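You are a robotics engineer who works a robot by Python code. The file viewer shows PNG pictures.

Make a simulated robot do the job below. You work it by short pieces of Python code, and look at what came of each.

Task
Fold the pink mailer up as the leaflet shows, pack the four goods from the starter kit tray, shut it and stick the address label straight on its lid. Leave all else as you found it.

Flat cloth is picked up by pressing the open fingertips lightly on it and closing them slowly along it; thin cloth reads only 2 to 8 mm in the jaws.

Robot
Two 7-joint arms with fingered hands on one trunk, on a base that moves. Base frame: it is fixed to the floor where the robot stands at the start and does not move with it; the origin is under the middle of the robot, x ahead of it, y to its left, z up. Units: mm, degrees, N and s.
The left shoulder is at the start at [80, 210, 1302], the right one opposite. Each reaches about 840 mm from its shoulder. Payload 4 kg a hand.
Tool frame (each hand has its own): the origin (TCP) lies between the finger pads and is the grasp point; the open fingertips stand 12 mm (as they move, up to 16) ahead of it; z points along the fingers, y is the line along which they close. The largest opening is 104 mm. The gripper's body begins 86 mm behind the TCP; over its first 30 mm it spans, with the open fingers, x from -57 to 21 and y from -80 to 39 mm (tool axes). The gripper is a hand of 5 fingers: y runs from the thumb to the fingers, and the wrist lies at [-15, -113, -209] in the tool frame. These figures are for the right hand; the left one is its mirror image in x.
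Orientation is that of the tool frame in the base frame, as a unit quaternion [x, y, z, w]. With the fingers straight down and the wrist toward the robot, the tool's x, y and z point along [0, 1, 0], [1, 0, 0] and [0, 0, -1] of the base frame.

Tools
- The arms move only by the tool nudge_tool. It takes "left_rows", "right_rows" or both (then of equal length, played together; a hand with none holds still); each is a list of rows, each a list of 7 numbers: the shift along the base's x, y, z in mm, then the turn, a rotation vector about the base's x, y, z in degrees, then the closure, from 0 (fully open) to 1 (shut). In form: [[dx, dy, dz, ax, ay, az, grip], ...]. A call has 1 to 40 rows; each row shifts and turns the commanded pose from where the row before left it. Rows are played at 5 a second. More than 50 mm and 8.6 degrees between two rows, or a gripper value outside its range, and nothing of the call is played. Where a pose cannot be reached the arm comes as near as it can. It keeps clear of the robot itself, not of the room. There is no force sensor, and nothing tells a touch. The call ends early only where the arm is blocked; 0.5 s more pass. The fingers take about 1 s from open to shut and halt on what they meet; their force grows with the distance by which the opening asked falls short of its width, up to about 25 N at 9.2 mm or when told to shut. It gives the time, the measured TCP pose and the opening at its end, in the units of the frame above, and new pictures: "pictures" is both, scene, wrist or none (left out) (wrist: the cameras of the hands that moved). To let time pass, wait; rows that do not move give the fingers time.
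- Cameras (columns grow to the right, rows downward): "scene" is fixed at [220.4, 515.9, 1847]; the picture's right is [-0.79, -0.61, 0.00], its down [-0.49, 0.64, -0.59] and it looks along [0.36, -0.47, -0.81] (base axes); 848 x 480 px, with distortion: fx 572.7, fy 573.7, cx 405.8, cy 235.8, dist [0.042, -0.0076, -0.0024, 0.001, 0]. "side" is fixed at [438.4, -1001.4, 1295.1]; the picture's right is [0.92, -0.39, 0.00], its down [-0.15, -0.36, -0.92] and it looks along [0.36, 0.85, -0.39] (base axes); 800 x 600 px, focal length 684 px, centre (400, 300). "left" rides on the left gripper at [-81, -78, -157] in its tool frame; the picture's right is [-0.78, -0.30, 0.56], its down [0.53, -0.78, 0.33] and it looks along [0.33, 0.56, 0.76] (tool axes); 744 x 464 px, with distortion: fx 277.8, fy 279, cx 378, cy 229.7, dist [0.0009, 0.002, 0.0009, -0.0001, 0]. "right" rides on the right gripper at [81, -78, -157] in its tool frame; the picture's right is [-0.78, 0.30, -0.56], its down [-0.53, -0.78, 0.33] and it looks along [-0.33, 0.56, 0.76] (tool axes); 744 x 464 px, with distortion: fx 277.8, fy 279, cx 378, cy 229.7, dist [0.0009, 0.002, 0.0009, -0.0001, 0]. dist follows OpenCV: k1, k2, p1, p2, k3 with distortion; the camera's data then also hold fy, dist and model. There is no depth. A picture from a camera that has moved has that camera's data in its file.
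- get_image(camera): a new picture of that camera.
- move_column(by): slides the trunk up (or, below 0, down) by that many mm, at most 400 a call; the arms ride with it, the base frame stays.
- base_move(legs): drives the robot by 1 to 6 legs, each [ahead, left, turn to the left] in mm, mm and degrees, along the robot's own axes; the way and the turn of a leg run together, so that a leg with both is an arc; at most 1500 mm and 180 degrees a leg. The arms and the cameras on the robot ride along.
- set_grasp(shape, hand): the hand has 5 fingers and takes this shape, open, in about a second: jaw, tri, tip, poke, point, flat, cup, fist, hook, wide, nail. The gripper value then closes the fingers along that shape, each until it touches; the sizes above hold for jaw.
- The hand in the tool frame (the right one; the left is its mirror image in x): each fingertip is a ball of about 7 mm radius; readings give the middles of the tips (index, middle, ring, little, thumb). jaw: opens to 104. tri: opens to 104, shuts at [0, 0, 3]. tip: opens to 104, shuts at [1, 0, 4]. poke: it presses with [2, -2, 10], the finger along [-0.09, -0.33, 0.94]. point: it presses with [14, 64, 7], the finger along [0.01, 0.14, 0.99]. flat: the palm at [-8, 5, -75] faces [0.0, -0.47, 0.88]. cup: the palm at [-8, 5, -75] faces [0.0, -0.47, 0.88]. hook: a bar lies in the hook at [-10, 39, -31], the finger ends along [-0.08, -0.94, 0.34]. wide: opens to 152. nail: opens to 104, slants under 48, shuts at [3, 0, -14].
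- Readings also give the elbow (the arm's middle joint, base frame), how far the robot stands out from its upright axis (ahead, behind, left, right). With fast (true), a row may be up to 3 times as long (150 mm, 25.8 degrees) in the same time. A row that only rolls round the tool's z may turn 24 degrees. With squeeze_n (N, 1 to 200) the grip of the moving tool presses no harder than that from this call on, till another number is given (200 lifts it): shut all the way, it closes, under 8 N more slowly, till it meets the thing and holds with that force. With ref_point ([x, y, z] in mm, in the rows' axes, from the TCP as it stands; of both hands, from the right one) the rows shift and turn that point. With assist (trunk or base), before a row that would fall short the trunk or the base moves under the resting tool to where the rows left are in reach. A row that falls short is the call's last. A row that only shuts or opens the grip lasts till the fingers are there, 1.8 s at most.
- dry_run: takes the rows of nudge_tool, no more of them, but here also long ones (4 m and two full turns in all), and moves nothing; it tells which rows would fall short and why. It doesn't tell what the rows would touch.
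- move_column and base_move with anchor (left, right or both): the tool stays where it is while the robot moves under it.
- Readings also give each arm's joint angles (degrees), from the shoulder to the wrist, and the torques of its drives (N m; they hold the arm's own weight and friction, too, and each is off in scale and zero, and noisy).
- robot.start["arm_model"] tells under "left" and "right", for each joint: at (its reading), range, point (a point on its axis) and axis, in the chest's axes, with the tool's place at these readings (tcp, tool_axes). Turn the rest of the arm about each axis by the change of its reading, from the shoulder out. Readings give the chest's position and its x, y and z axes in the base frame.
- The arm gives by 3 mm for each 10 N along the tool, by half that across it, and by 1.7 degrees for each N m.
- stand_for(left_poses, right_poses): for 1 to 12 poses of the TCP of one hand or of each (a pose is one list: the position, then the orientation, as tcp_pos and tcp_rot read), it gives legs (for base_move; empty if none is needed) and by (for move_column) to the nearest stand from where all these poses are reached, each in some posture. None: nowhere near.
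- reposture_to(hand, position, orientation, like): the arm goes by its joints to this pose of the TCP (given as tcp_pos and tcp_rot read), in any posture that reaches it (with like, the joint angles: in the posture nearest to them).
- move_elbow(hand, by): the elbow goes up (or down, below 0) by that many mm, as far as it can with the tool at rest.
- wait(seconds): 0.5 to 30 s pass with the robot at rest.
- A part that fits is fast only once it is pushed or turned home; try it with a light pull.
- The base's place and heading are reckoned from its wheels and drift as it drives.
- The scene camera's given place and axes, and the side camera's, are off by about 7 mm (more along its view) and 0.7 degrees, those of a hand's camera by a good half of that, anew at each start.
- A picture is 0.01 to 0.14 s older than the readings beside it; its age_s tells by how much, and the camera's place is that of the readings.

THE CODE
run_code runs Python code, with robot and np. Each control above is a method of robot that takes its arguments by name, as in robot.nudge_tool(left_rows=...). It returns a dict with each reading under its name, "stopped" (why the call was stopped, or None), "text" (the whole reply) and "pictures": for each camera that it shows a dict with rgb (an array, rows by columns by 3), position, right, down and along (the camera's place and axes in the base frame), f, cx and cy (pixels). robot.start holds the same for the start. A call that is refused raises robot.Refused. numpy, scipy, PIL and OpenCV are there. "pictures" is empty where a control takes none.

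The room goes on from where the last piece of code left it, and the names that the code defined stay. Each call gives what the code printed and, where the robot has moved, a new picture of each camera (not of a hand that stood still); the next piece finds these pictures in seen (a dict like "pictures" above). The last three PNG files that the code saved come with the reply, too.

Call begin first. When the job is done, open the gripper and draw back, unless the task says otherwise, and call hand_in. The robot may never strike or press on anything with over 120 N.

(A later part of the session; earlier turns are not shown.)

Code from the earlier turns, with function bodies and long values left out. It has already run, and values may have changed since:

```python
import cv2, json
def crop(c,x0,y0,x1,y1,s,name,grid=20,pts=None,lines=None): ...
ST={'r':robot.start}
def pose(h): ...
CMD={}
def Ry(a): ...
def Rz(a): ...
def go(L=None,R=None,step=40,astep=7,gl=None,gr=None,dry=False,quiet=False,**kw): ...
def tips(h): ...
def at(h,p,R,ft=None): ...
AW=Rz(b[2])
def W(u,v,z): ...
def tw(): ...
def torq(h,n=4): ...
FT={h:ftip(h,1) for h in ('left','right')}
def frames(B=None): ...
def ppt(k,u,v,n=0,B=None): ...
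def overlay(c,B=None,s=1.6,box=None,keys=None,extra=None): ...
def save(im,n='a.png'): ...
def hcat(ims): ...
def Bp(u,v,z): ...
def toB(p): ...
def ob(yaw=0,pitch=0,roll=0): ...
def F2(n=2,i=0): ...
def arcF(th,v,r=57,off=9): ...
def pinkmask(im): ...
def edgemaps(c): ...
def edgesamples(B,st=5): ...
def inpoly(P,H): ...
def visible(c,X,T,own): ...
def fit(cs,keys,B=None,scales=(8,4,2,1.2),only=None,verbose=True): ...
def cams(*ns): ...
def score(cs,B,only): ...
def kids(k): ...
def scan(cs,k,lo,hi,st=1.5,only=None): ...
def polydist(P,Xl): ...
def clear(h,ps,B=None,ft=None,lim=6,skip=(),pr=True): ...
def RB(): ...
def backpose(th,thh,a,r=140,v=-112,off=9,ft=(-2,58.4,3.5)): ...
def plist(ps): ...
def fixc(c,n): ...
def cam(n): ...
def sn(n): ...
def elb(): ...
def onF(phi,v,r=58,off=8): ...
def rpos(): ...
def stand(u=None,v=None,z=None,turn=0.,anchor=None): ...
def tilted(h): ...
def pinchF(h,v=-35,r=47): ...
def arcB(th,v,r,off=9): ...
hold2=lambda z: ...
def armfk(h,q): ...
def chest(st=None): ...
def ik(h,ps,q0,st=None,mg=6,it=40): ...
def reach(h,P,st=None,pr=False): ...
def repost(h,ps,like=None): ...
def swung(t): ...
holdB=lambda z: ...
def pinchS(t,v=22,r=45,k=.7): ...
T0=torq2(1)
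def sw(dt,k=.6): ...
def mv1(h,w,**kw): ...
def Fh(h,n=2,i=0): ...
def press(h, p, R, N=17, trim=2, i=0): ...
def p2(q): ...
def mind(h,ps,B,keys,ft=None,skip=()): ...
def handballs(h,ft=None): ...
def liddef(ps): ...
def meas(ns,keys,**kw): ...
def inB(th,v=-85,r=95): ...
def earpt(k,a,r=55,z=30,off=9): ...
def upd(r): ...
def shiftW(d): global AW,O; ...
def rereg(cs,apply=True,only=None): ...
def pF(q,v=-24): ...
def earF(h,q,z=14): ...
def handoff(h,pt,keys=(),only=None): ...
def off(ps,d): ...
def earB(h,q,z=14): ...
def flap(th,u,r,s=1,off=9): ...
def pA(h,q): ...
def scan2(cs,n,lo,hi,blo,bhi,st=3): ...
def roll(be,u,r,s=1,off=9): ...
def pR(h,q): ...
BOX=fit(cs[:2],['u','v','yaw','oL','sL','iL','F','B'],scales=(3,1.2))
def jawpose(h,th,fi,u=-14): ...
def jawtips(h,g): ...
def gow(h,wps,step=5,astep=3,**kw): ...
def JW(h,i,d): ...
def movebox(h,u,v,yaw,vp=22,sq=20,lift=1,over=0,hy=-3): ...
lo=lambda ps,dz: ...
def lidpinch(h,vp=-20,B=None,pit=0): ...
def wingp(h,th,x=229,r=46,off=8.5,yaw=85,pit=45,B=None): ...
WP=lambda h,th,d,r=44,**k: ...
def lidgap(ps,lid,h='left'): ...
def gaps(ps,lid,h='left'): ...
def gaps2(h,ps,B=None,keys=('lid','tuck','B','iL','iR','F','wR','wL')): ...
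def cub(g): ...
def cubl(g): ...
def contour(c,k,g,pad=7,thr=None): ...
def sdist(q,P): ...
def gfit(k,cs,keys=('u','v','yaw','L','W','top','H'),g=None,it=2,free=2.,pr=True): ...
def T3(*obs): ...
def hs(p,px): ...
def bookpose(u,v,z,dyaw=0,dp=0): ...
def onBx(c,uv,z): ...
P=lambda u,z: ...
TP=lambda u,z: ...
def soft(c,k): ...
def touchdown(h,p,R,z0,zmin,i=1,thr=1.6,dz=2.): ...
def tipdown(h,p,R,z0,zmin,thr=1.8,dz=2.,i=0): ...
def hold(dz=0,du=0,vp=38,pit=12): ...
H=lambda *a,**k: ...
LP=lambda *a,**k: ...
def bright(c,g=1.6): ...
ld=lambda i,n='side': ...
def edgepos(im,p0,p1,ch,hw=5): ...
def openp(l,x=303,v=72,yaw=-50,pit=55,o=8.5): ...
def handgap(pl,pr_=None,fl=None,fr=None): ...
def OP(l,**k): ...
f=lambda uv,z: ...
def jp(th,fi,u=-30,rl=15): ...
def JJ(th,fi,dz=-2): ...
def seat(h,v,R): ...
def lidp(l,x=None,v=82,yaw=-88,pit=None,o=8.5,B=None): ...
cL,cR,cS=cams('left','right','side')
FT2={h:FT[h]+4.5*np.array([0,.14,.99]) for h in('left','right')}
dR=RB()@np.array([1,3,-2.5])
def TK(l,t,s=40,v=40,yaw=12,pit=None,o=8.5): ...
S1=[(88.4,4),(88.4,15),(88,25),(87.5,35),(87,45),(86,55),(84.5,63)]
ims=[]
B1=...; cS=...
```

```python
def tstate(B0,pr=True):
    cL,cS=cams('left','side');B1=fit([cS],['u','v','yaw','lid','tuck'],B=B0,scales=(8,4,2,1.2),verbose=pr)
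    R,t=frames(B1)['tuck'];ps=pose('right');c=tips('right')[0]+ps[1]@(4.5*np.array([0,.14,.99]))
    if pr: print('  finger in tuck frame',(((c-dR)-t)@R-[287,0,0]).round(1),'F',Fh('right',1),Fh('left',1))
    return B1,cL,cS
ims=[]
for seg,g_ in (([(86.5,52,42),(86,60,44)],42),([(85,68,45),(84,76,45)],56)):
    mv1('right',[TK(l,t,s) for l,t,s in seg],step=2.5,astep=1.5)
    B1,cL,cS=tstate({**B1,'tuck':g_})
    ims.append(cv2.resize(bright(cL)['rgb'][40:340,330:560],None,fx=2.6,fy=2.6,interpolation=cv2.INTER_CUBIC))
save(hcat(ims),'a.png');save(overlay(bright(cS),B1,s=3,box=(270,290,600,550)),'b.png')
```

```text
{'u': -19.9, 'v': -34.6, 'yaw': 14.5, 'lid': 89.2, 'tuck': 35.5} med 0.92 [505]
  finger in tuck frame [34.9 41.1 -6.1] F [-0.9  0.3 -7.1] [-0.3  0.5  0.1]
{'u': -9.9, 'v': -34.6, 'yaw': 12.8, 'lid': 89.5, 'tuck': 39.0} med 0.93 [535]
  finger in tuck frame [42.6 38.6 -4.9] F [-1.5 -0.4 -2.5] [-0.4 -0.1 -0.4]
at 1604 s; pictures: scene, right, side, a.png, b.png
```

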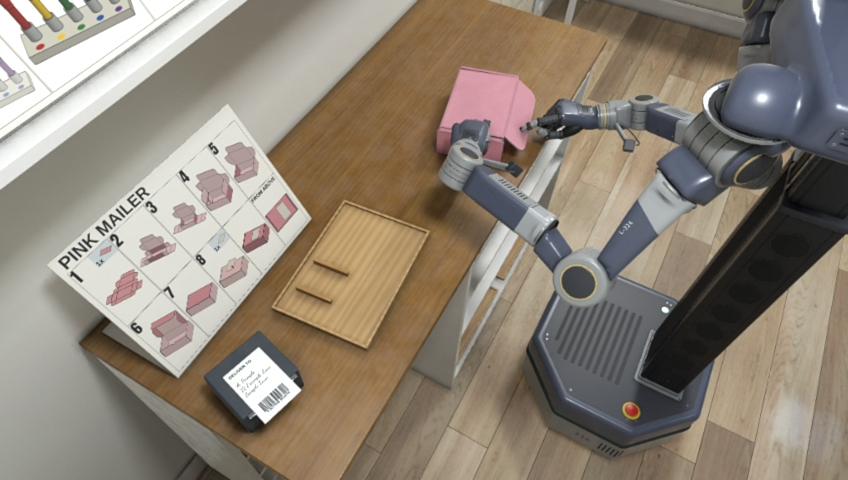

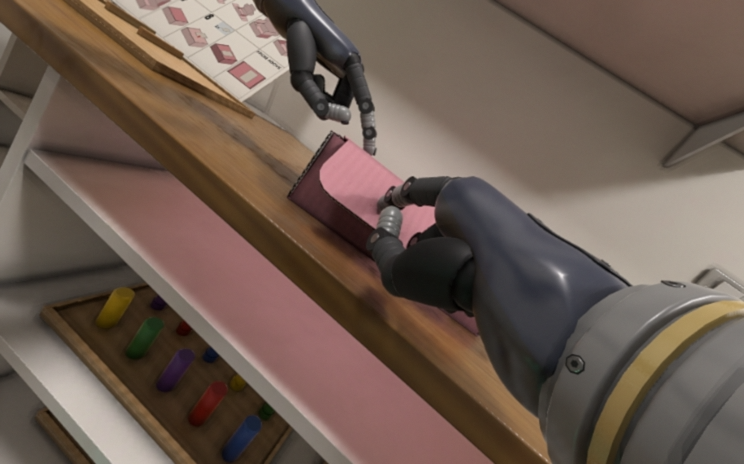

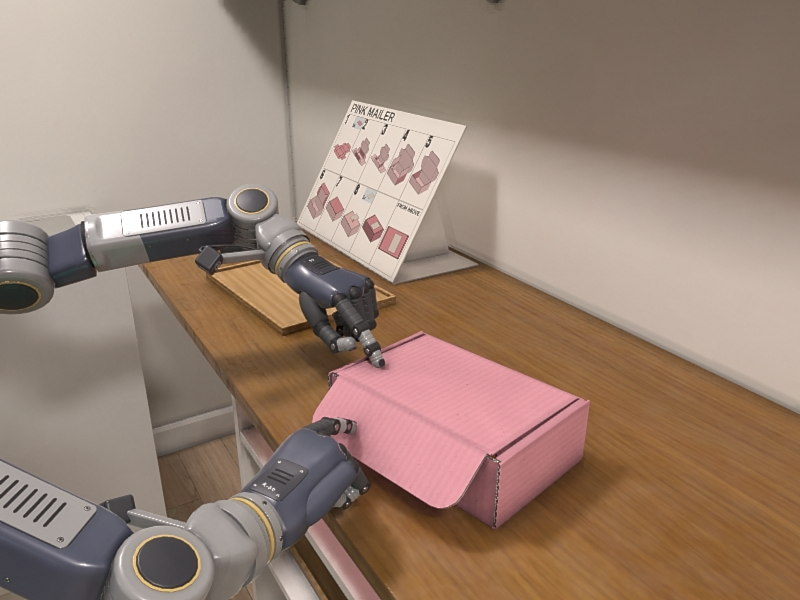

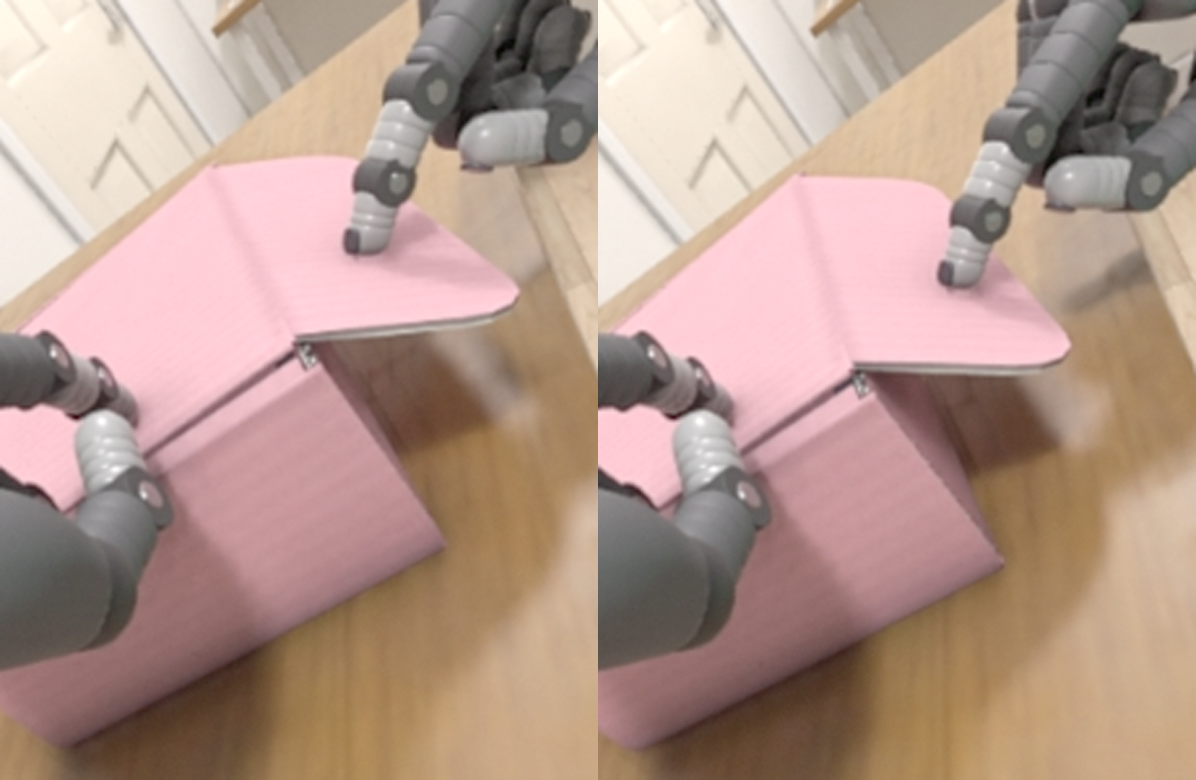

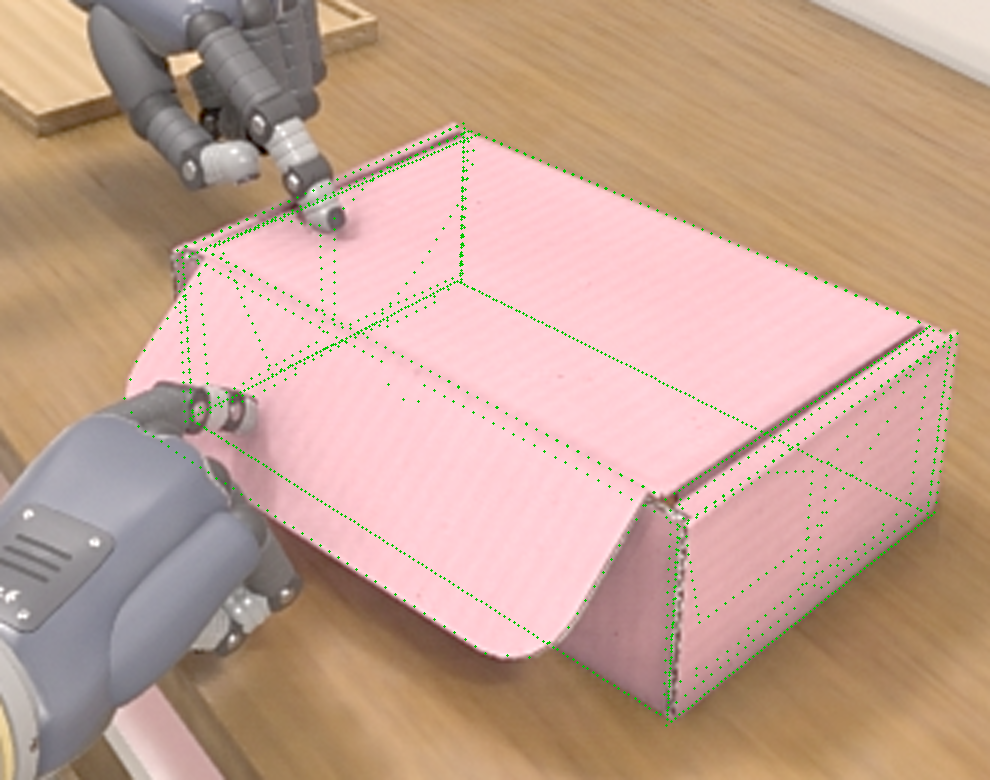

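```python
BOX.update(u=-9.7,v=-34.3,yaw=12.8,lid=89.3,tuck=39)
def BS(du=0,dz=0,v=48,z=56,yaw=-92,pit=15,rl=10):
    R=RB()@Ry(rl)@RB().T@ob(yaw,pit)
    return at('left',Bp(72.5+8.5+du,v,z+dz),R,FT2['left'])
for B in (BOX,{**BOX,'lid':58}):
    print(clear('left',BS(),B,lim=14,pr=False))
w=[(CMD['left'][0]+[0,0,25],CMD['left'][1]),BS(10,50),BS(10,0)]
for p in w: clear('left',p,BOX,lim=8)
mv1('left',w,step=12)
cL=cam('left');BL=fit([cL],['u','v','yaw','z'],scales=(6,3,1.2));elb()
save(overlay(bright(cL),BL,s=2.5,box=(280,0,600,400)),'a.png')
print(toB(tips('left')[0]),Fh('right',1))
```

```text
B/thumbM:-2 B/indexD:0 lid/thumbD:1 lid/indexD:3 eBL/thumbM:0 wL/thumbM:2 oL/thumbM:-1 sL/thumbM:1 iL/thumbM:2
B/thumbM:-2 B/indexD:0 lid/thumbD:0 lid/indexD:3 eBL/thumbM:0 wL/thumbM:2 oL/thumbM:-1 sL/thumbM:1 iL/thumbM:2
left clear
left clear
left clear
{'u': -7.3, 'v': -31.7, 'yaw': 13.1, 'z': -1.1} med 1.00 [490]
elbows W [-212.2  262.1  290.3] [-559.5   21.3  196.2] q [  5.  72. -51.   2. 104. -80. -92.] [  75.  -45.  -32.  103.   66.  -66. -113.]
[93.3 52.  61.9] [-4.1 -0.7 -2.3]
at 1609 s; pictures: scene, right, left, side, a.png
```

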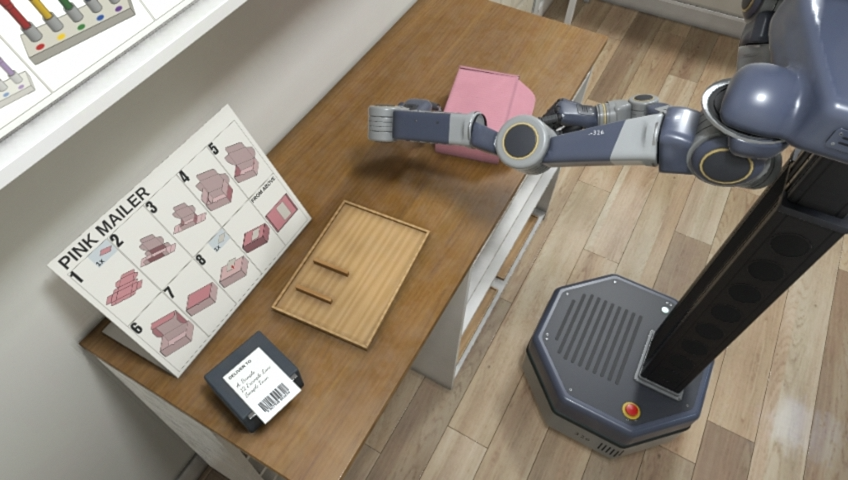

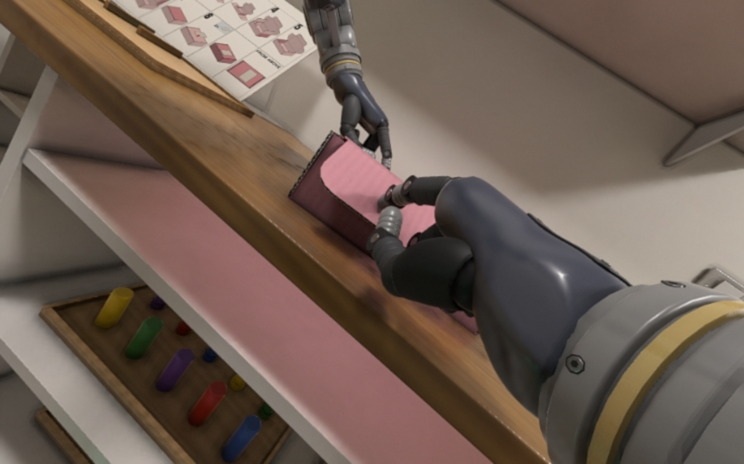

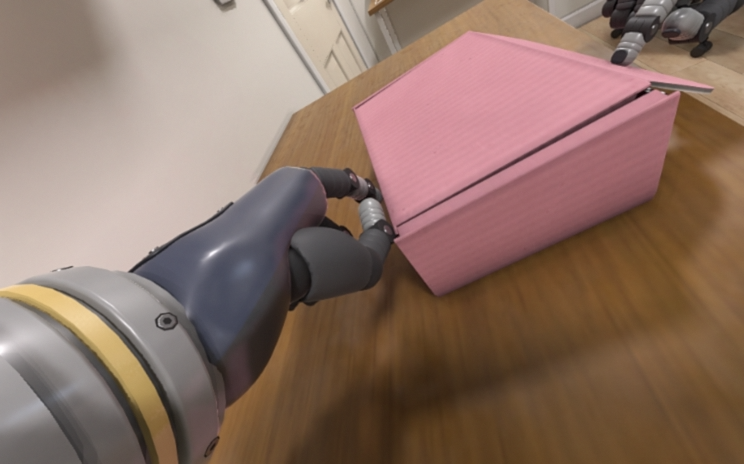

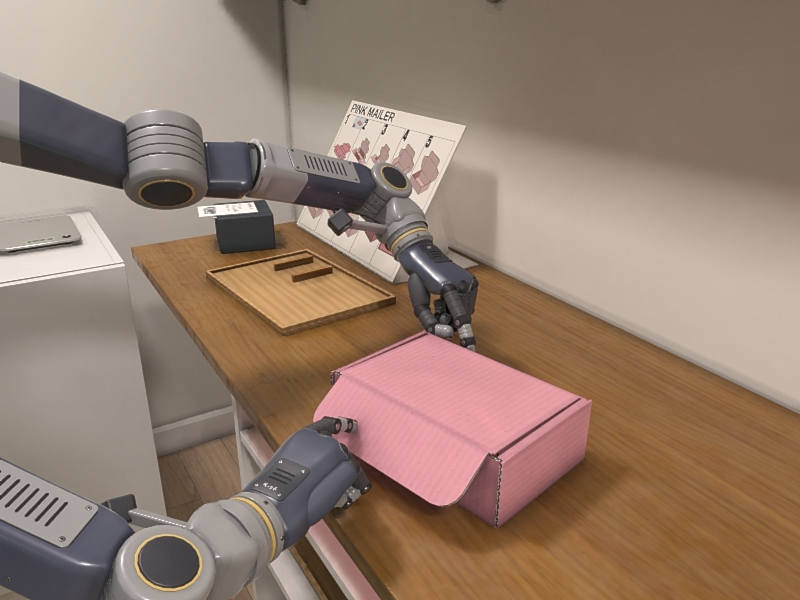

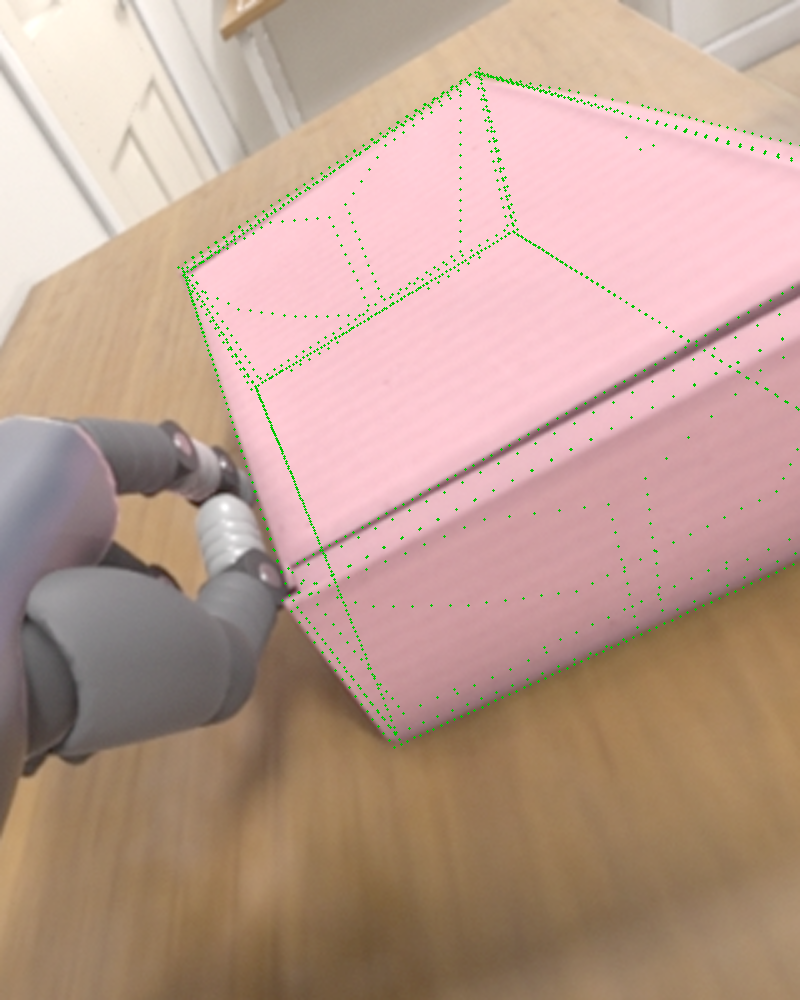

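```python
mv1('left',BS(1),step=3)
def ballP(B,s,v): return ppt('tuck',287+s,v,-8.5,B=B)
def tstate(B0,pr=True):
    cL,cS=cams('left','side');B1=fit([cS],['u','v','yaw','lid','tuck'],B=B0,scales=(6,3,1.2),verbose=pr)
    R,t=frames(B1)['tuck'];ps=pose('right');c=tips('right')[0]+ps[1]@(4.5*np.array([0,.14,.99]));q=((c-dR)-t)@R-[287,0,0]
    if pr: print('  finger in tuck frame',q.round(1),'tip',toB2(ppt('tuck',351.6,0,B=B1),B1).round(1))
    return B1,cL,cS,q
def toB2(p,B): return (p-W(B['u'],B['v'],0))@(AW@Rz(B['yaw']))
def tmove(B1,q,l,t,ds=0,n=4):
    P0=ballP(B1,q[0],q[1]);p,R=CMD['right'];w=[]
    for a in np.linspace(0,1,n+1)[1:]:
        Bx={**B1,'lid':B1['lid']+(l-B1['lid'])*a,'tuck':B1['tuck']+(t-B1['tuck'])*a};w.append((p+ballP(Bx,q[0]+ds*a,q[1])-P0,R))
    mv1('right',w,step=2.5);return {**B1,'lid':l,'tuck':t}
B1,cL,cS,q=tstate(dict(BOX));ims=[]
for l,t in ((87.5,55),(85.5,65)):
    Bx=tmove(B1,q,l,t);B1,cL,cS,q=tstate(Bx)
    ims.append(cv2.resize(bright(cS)['rgb'][300:540,290:620],None,fx=2,fy=2,interpolation=cv2.INTER_CUBIC))
save(hcat(ims),'a.png');elb()
```

```text
{'u': -7.2, 'v': -34.1, 'yaw': 13.9, 'lid': 90.3, 'tuck': 34.1} med 0.95 [525]
  finger in tuck frame [42.  41.4 -3.7] tip [-123.4   -0.    37.8]
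{'u': -6.7, 'v': -33.3, 'yaw': 13.4, 'lid': 89.4, 'tuck': 45.7} med 0.89 [529]
  finger in tuck frame [42.6 39.6 -5.5] tip [-115.7   -0.    30.5]
{'u': -4.0, 'v': -32.5, 'yaw': 14.6, 'lid': 88.9, 'tuck': 50.6} med 0.91 [501]
  finger in tuck frame [40.9 42.2 -3.1] tip [-112.1   -0.    28.3]
elbows W [-221.7  285.9  275.8] [-555.8   13.3  187.3] q [  9.  68. -52.  11. 103. -78. -86.] [  76.  -43.  -34.  101.   67.  -65. -114.]
at 1612 s; pictures: scene, right, left, side, a.png
```

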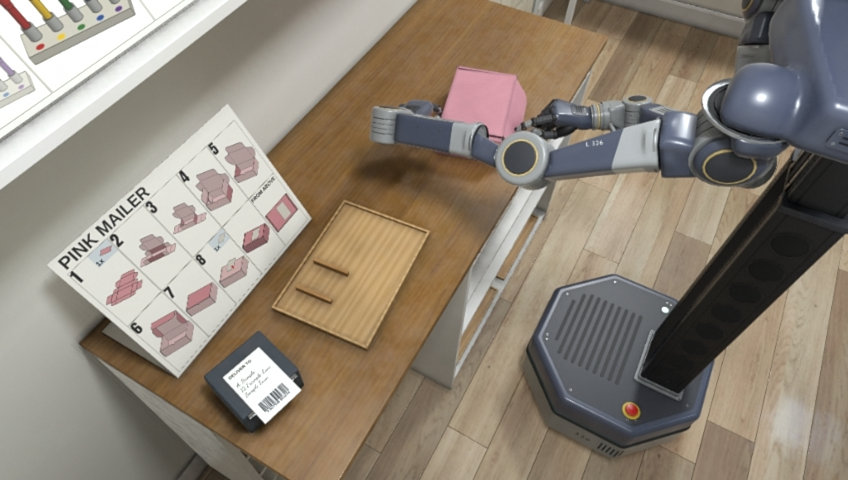

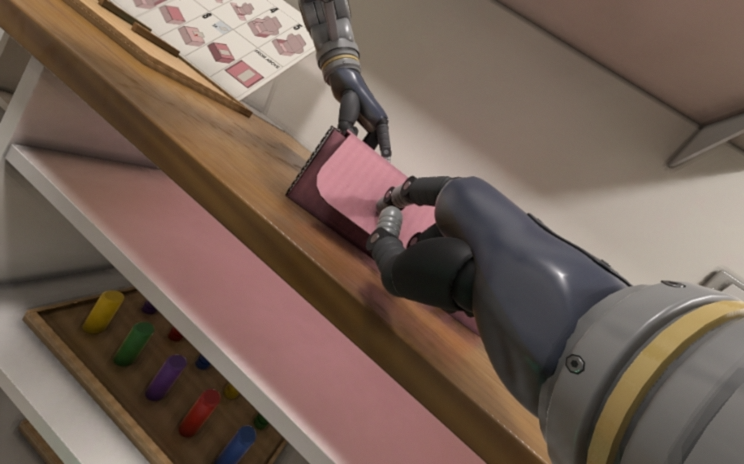

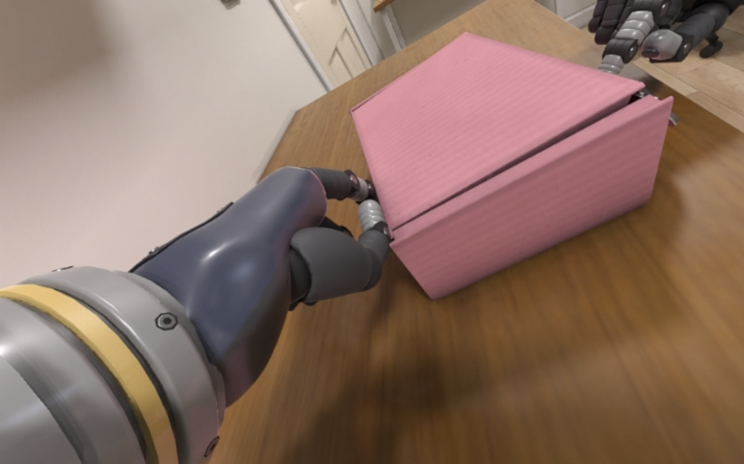

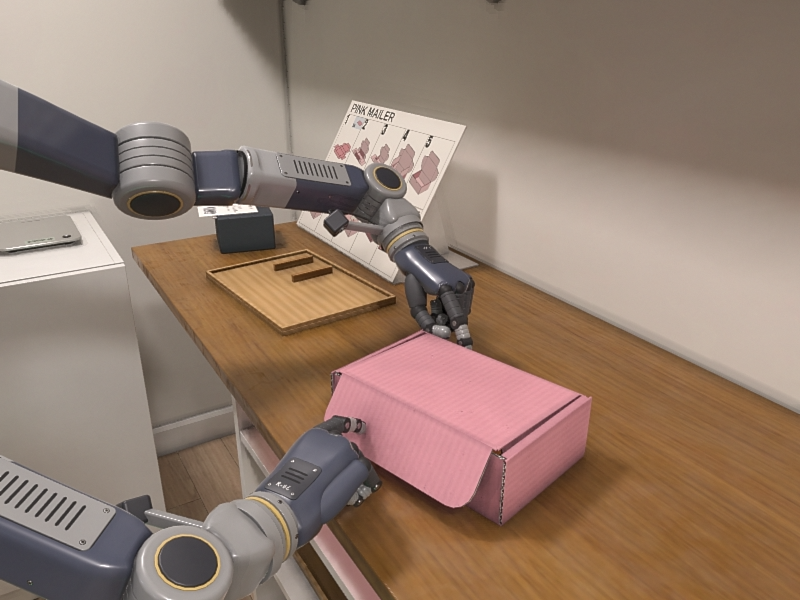

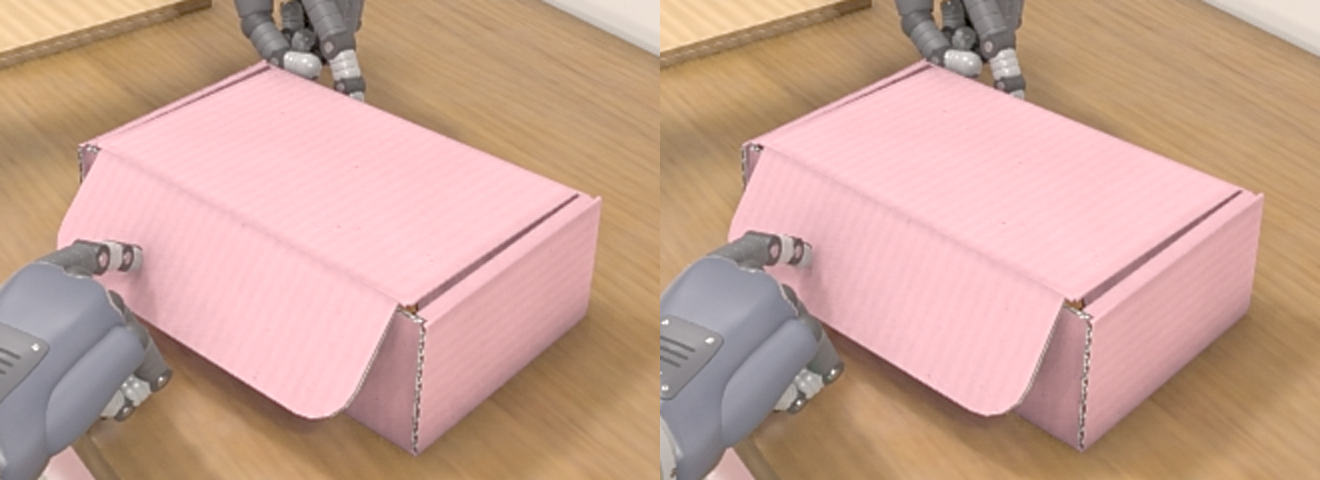

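```python
cR=cam('right')
for t0 in (50,58,66):
    Bt=fit([cS],['u','v','yaw','lid','tuck'],B={**B1,'tuck':t0,'lid':87},scales=(4,2,1.2),only=['base','lid','tuck','oR','oL','B'])
BR=fit([cR],['u','v','yaw','z','lid','tuck'],B=Bt,scales=(6,3,1.2));BL=fit([cL],['u','v','yaw','z','lid'],B=Bt,scales=(6,3,1.2))
save(overlay(bright(cS),Bt,s=3.4,box=(300,310,610,540),keys=['base','lid','tuck','oR','F']),'a.png');crop(bright(cL),560,0,744,160,5,'b.png');crop(bright(cS),460,420,540,535,8,'c.png')
print(ST['r']['right_fingertips'][0],ST['r']['left_fingertips'][0],toB(CMD['right'][0])-toB(pose('right')[0]),toB(CMD['left'][0])-toB(pose('left')[0]))
```

```text
{'u': -4.1, 'v': -32.7, 'yaw': 13.9, 'lid': 88.8, 'tuck': 53.2} med 0.65 [329]
{'u': -4.1, 'v': -32.7, 'yaw': 13.9, 'lid': 88.8, 'tuck': 53.2} med 0.65 [329]
{'u': -4.1, 'v': -32.7, 'yaw': 13.9, 'lid': 88.8, 'tuck': 53.2} med 0.65 [329]
{'u': -3.6, 'v': -28.1, 'yaw': 13.5, 'z': -0.4, 'lid': 89.4, 'tuck': 58.5} med 0.83 [128]
{'u': -3.4, 'v': -30.6, 'yaw': 14.3, 'z': -1.4, 'lid': 88.5} med 0.96 [401]
[14.6, 59.1, 0.5] [-12.7, 62.6, 0.6] [ 1.7 -0.2 -3.2] [-4.8 -1.2 -2.7]
at 1612 s; pictures: a.png, b.png, c.png
```

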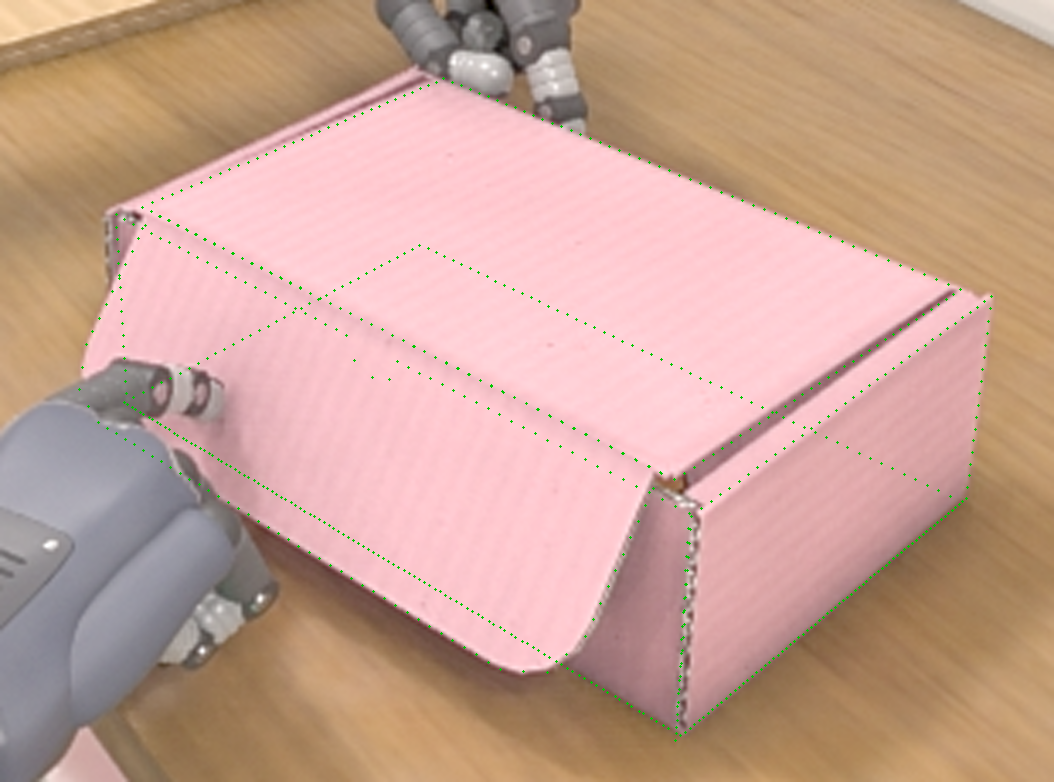

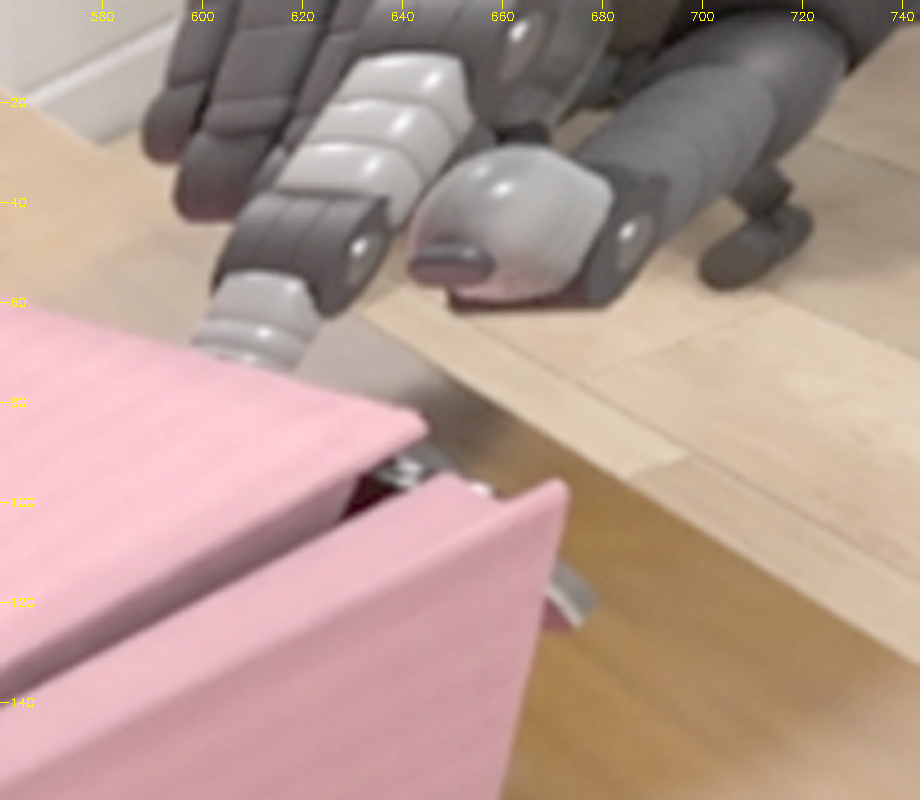

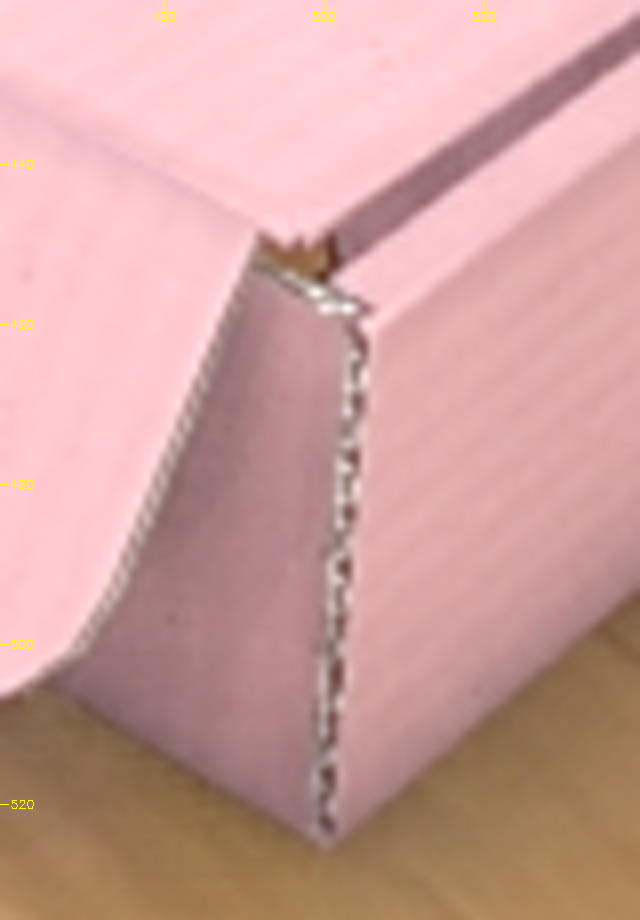

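```python
ON=['base','lid','tuck','oR','oL','B']
def tstate(B0,pr=True):
    cL,cS=cams('left','side');B1=fit([cS],['u','v','yaw','lid','tuck'],B=B0,scales=(8,4,2,1.2),verbose=pr,only=ON)
    R,t=frames(B1)['tuck'];ps=pose('right');c=tips('right')[0]+ps[1]@(4.5*np.array([0,.14,.99]));q=((c-dR)-t)@R-[287,0,0]
    if pr: print('  finger in tuck frame',q.round(1),'tip',toB2(ppt('tuck',351.6,0,B=B1),B1).round(1),'defl',ST['r']['right_fingertips'][0],(toB(CMD['right'][0])-toB(pose('right')[0])).round(1),(toB(CMD['left'][0])-toB(pose('left')[0])).round(1))
    return B1,cL,cS,q
B1,cL,cS,q=tstate(Bt);ims=[]
for l,t in ((84,64),(79,74)):
    Bx=tmove(B1,q,l,t);B1,cL,cS,q=tstate(Bx)
    ims.append(overlay(bright(cS),B1,s=2,box=(290,290,620,540),keys=['lid','tuck']))
save(hcat(ims),'a.png');elb()
```

```text
{'u': -3.9, 'v': -32.7, 'yaw': 14.0, 'lid': 88.8, 'tuck': 52.2} med 0.62 [327]
  finger in tuck frame [41.2 41.5 -4.3] tip [-110.8   -0.    27.5] defl [14.6, 59.1, 0.5] [ 1.7 -0.2 -3.2] [-4.8 -1.2 -2.7]
{'u': -5.0, 'v': -34.0, 'yaw': 14.3, 'lid': 89.1, 'tuck': 46.7} med 0.63 [314]
  finger in tuck frame [20.7 43.7 -5.6] tip [-115.2    0.    30.7] defl [13.8, 67.6, -2.1] [ 1.  -0.8 -4.9] [-3.3 -0.9 -1.5]
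{'u': -7.9, 'v': -36.1, 'yaw': 13.7, 'lid': 89.5, 'tuck': 38.2} med 0.65 [314]
  finger in tuck frame [ 4.6 43.4 -7.7] tip [-121.2   -0.    36.5] defl [13.1, 64.3, -0.7] [-0.4 -1.2 -2.6] [-2.3  0.3 -0.7]
elbows W [-223.7  286.6  274.9] [-554.1   19.8  197.9] q [  9.  68. -52.  13. 103. -77. -86.] [  77.  -44.  -39.  105.   61.  -62. -107.]
at 1616 s; pictures: scene, right, left, side, a.png
```

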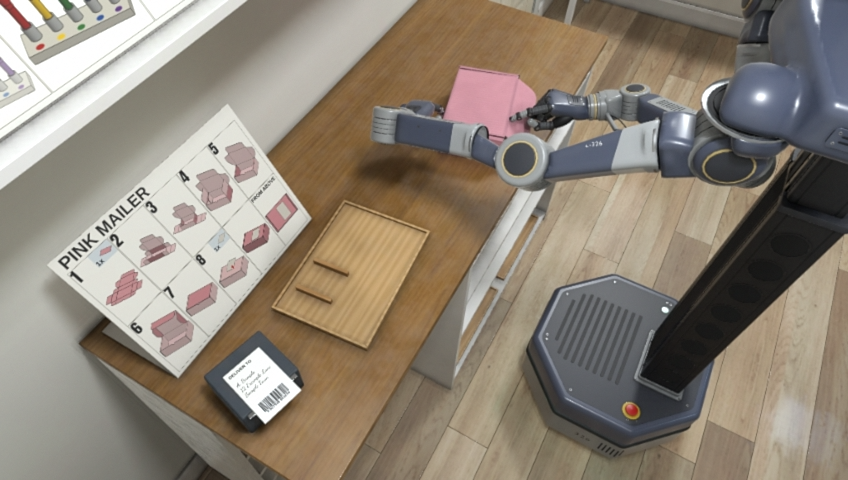

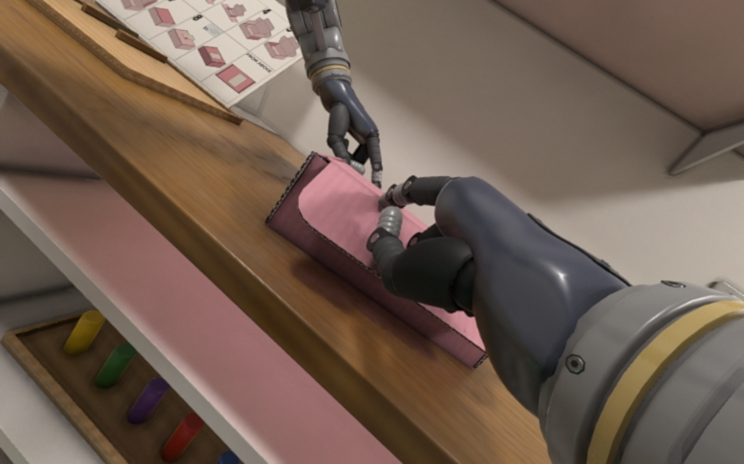

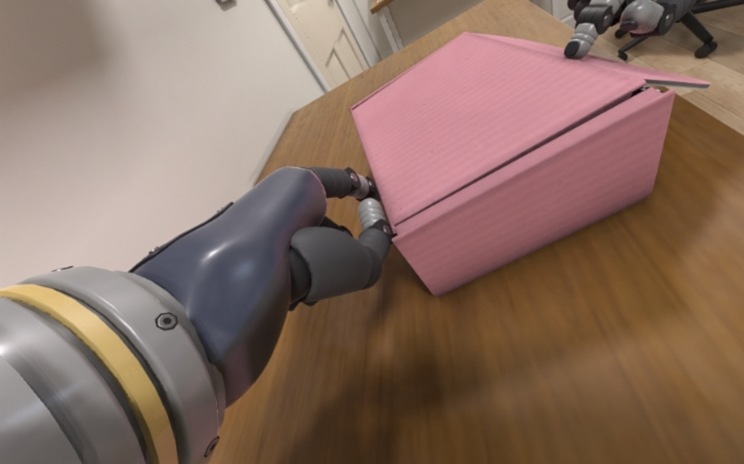

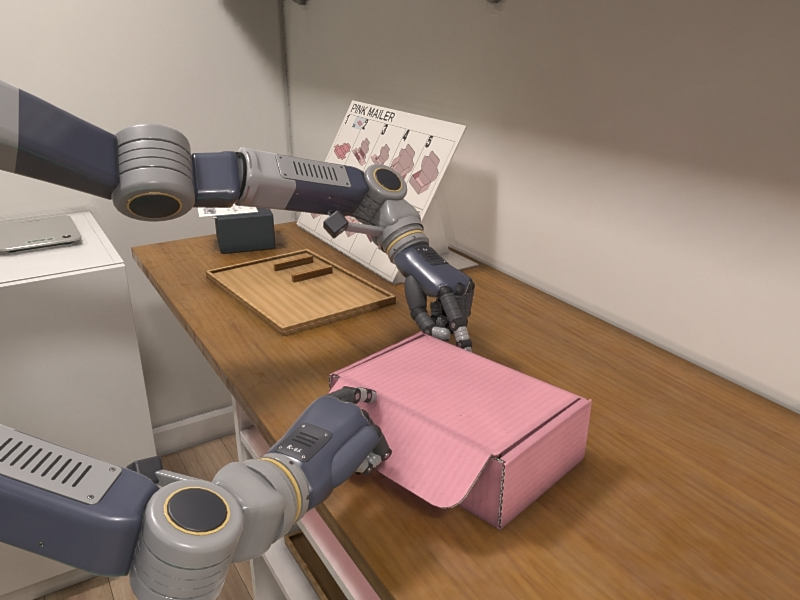

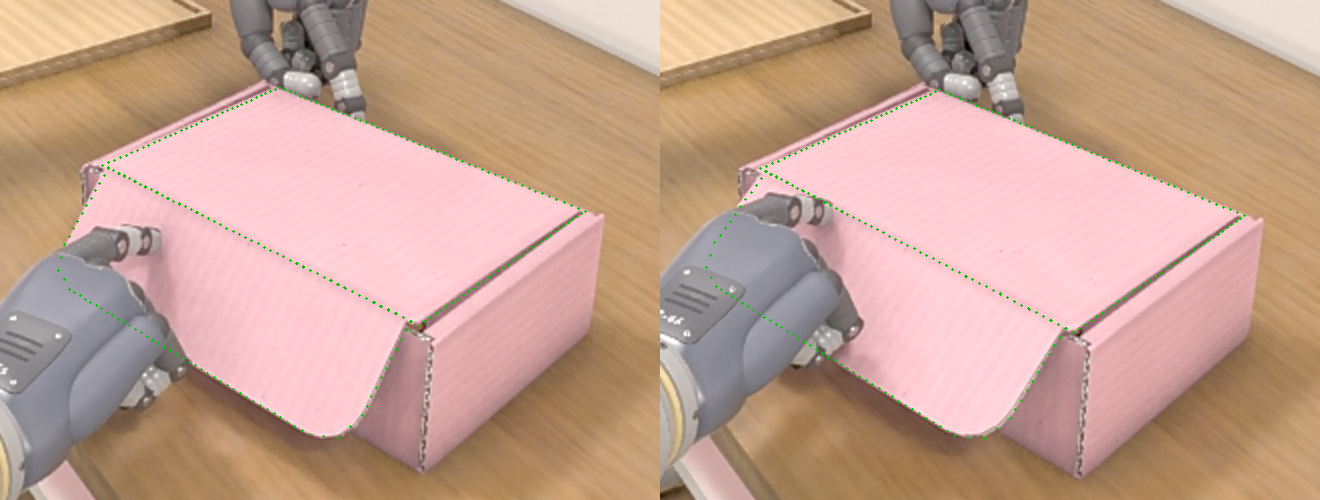

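```python
p,R=CMD['right']
mv1('right',[(p+RB()@np.array([-8,0,25]),R),(p+RB()@np.array([-15,0,60]),R),(p+RB()@np.array([-40,0,85]),R)],step=6)
RV=ob(12,-4)
mv1('right',[at('right',Bp(-165,48,150),RV,FT2['right'])],step=15)
B1,cL,cS,q=tstate({**B1,'lid':70});elb()
save(overlay(bright(cS),B1,s=3,box=(270,270,620,540),keys=['lid','tuck','base']),'a.png')
```

```text
{'u': -11.6, 'v': -37.8, 'yaw': 14.6, 'lid': 73.7, 'tuck': 38.7} med 0.43 [348]
  finger in tuck frame [ 76.3  55.6 -75.3] tip [-123.4   -0.    90.4] defl [14.5, 61.4, 0.1] [-0.8 -1.3 -3.1] [-0.3  1.2 -1.3]
elbows W [-223.   285.2  275.7] [-510.7   53.6  226. ] q [  9.  68. -56.  13. 107. -77. -87.] [  90.  -55.  -99.  136.  -40. -101.  -51.]
at 1622 s; pictures: scene, right, side, a.png
```

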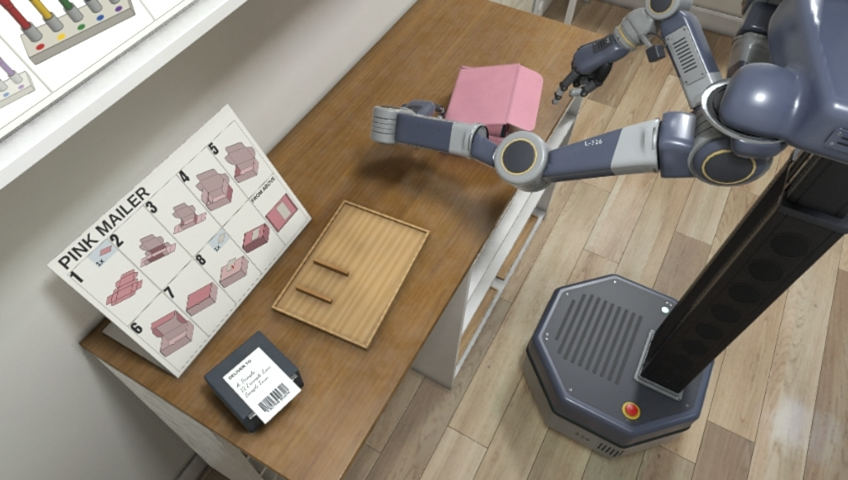

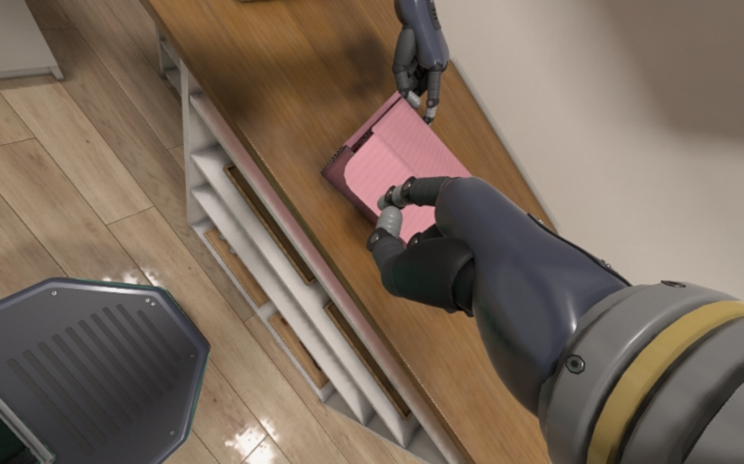

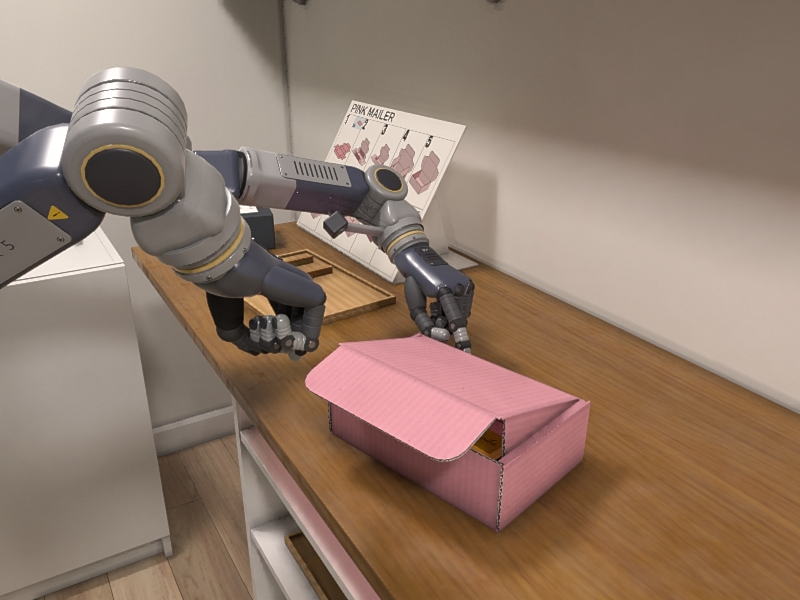

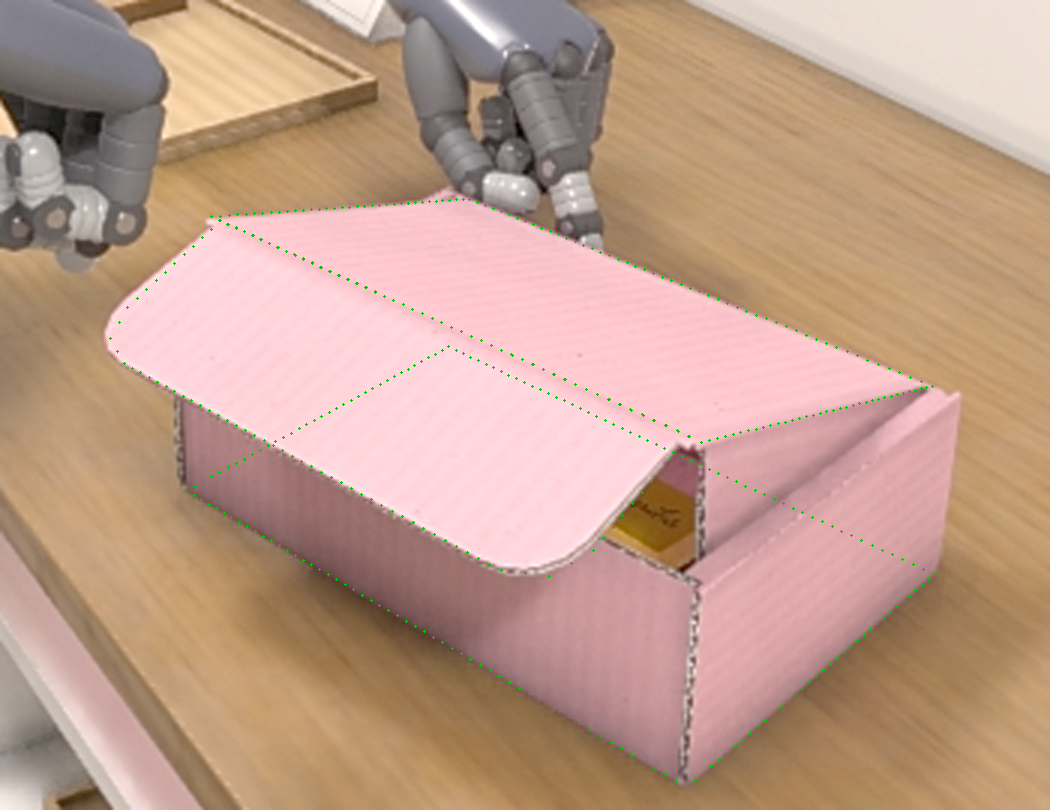

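```python
BOX.update({k:B1[k] for k in('u','v','yaw','lid','tuck')})
RV=ob(12,-3)
def ballB(B=None):
    ps=pose('right');c=tips('right')[0]+ps[1]@(4.5*np.array([0,.14,.99]));return toB2(c-dR,B or BOX)
E=lambda u,z,v=54: at('right',Bp(u,v,z)+dR+[0,0,-2.5],RV,FT2['right'])
go(R=[E(-145,120),E(-140,82),E(-100,84),E(-62,90)],dry=True,step=8)
for p in (E(-140,82),): clear('right',p,BOX,lim=15)
clear('right',E(-77,88),{**BOX,'lid':55,'tuck':103},lim=12);print(handgap(CMD['left'],E(-62,90)))
mv1('right',[E(-148,120),E(-140,82)],step=8)
print(ballB());elb()
cL,cS,cR=cams('left','side','right');crop(bright(cS),260,300,420,440,5,'a.png');crop(bright(cL),560,0,744,160,5,'b.png')
```

```text
every row is in reach
right fingertips at the last pose, as now bent (base frame): [[664.0, -413.0, 932.0], [624.0, -471.0, 993.0], [631.0, -485.0, 999.0], [638.0, -494.0, 1003.0], [638.0, -427.0, 961.0]]
right tuck/indexD:7
right F/indexD:7 tuck/indexD:0
indexD-indexD 140
[-140.2   56.6   82.1]
elbows W [-223.3  286.6  272.5] [-538.6   26.9  198.4] q [  9.  68. -56.  12. 107. -77. -87.] [ 82. -48. -80. 128. -23. -87. -50.]
at 1624 s; pictures: scene, right, side, a.png, b.png
```

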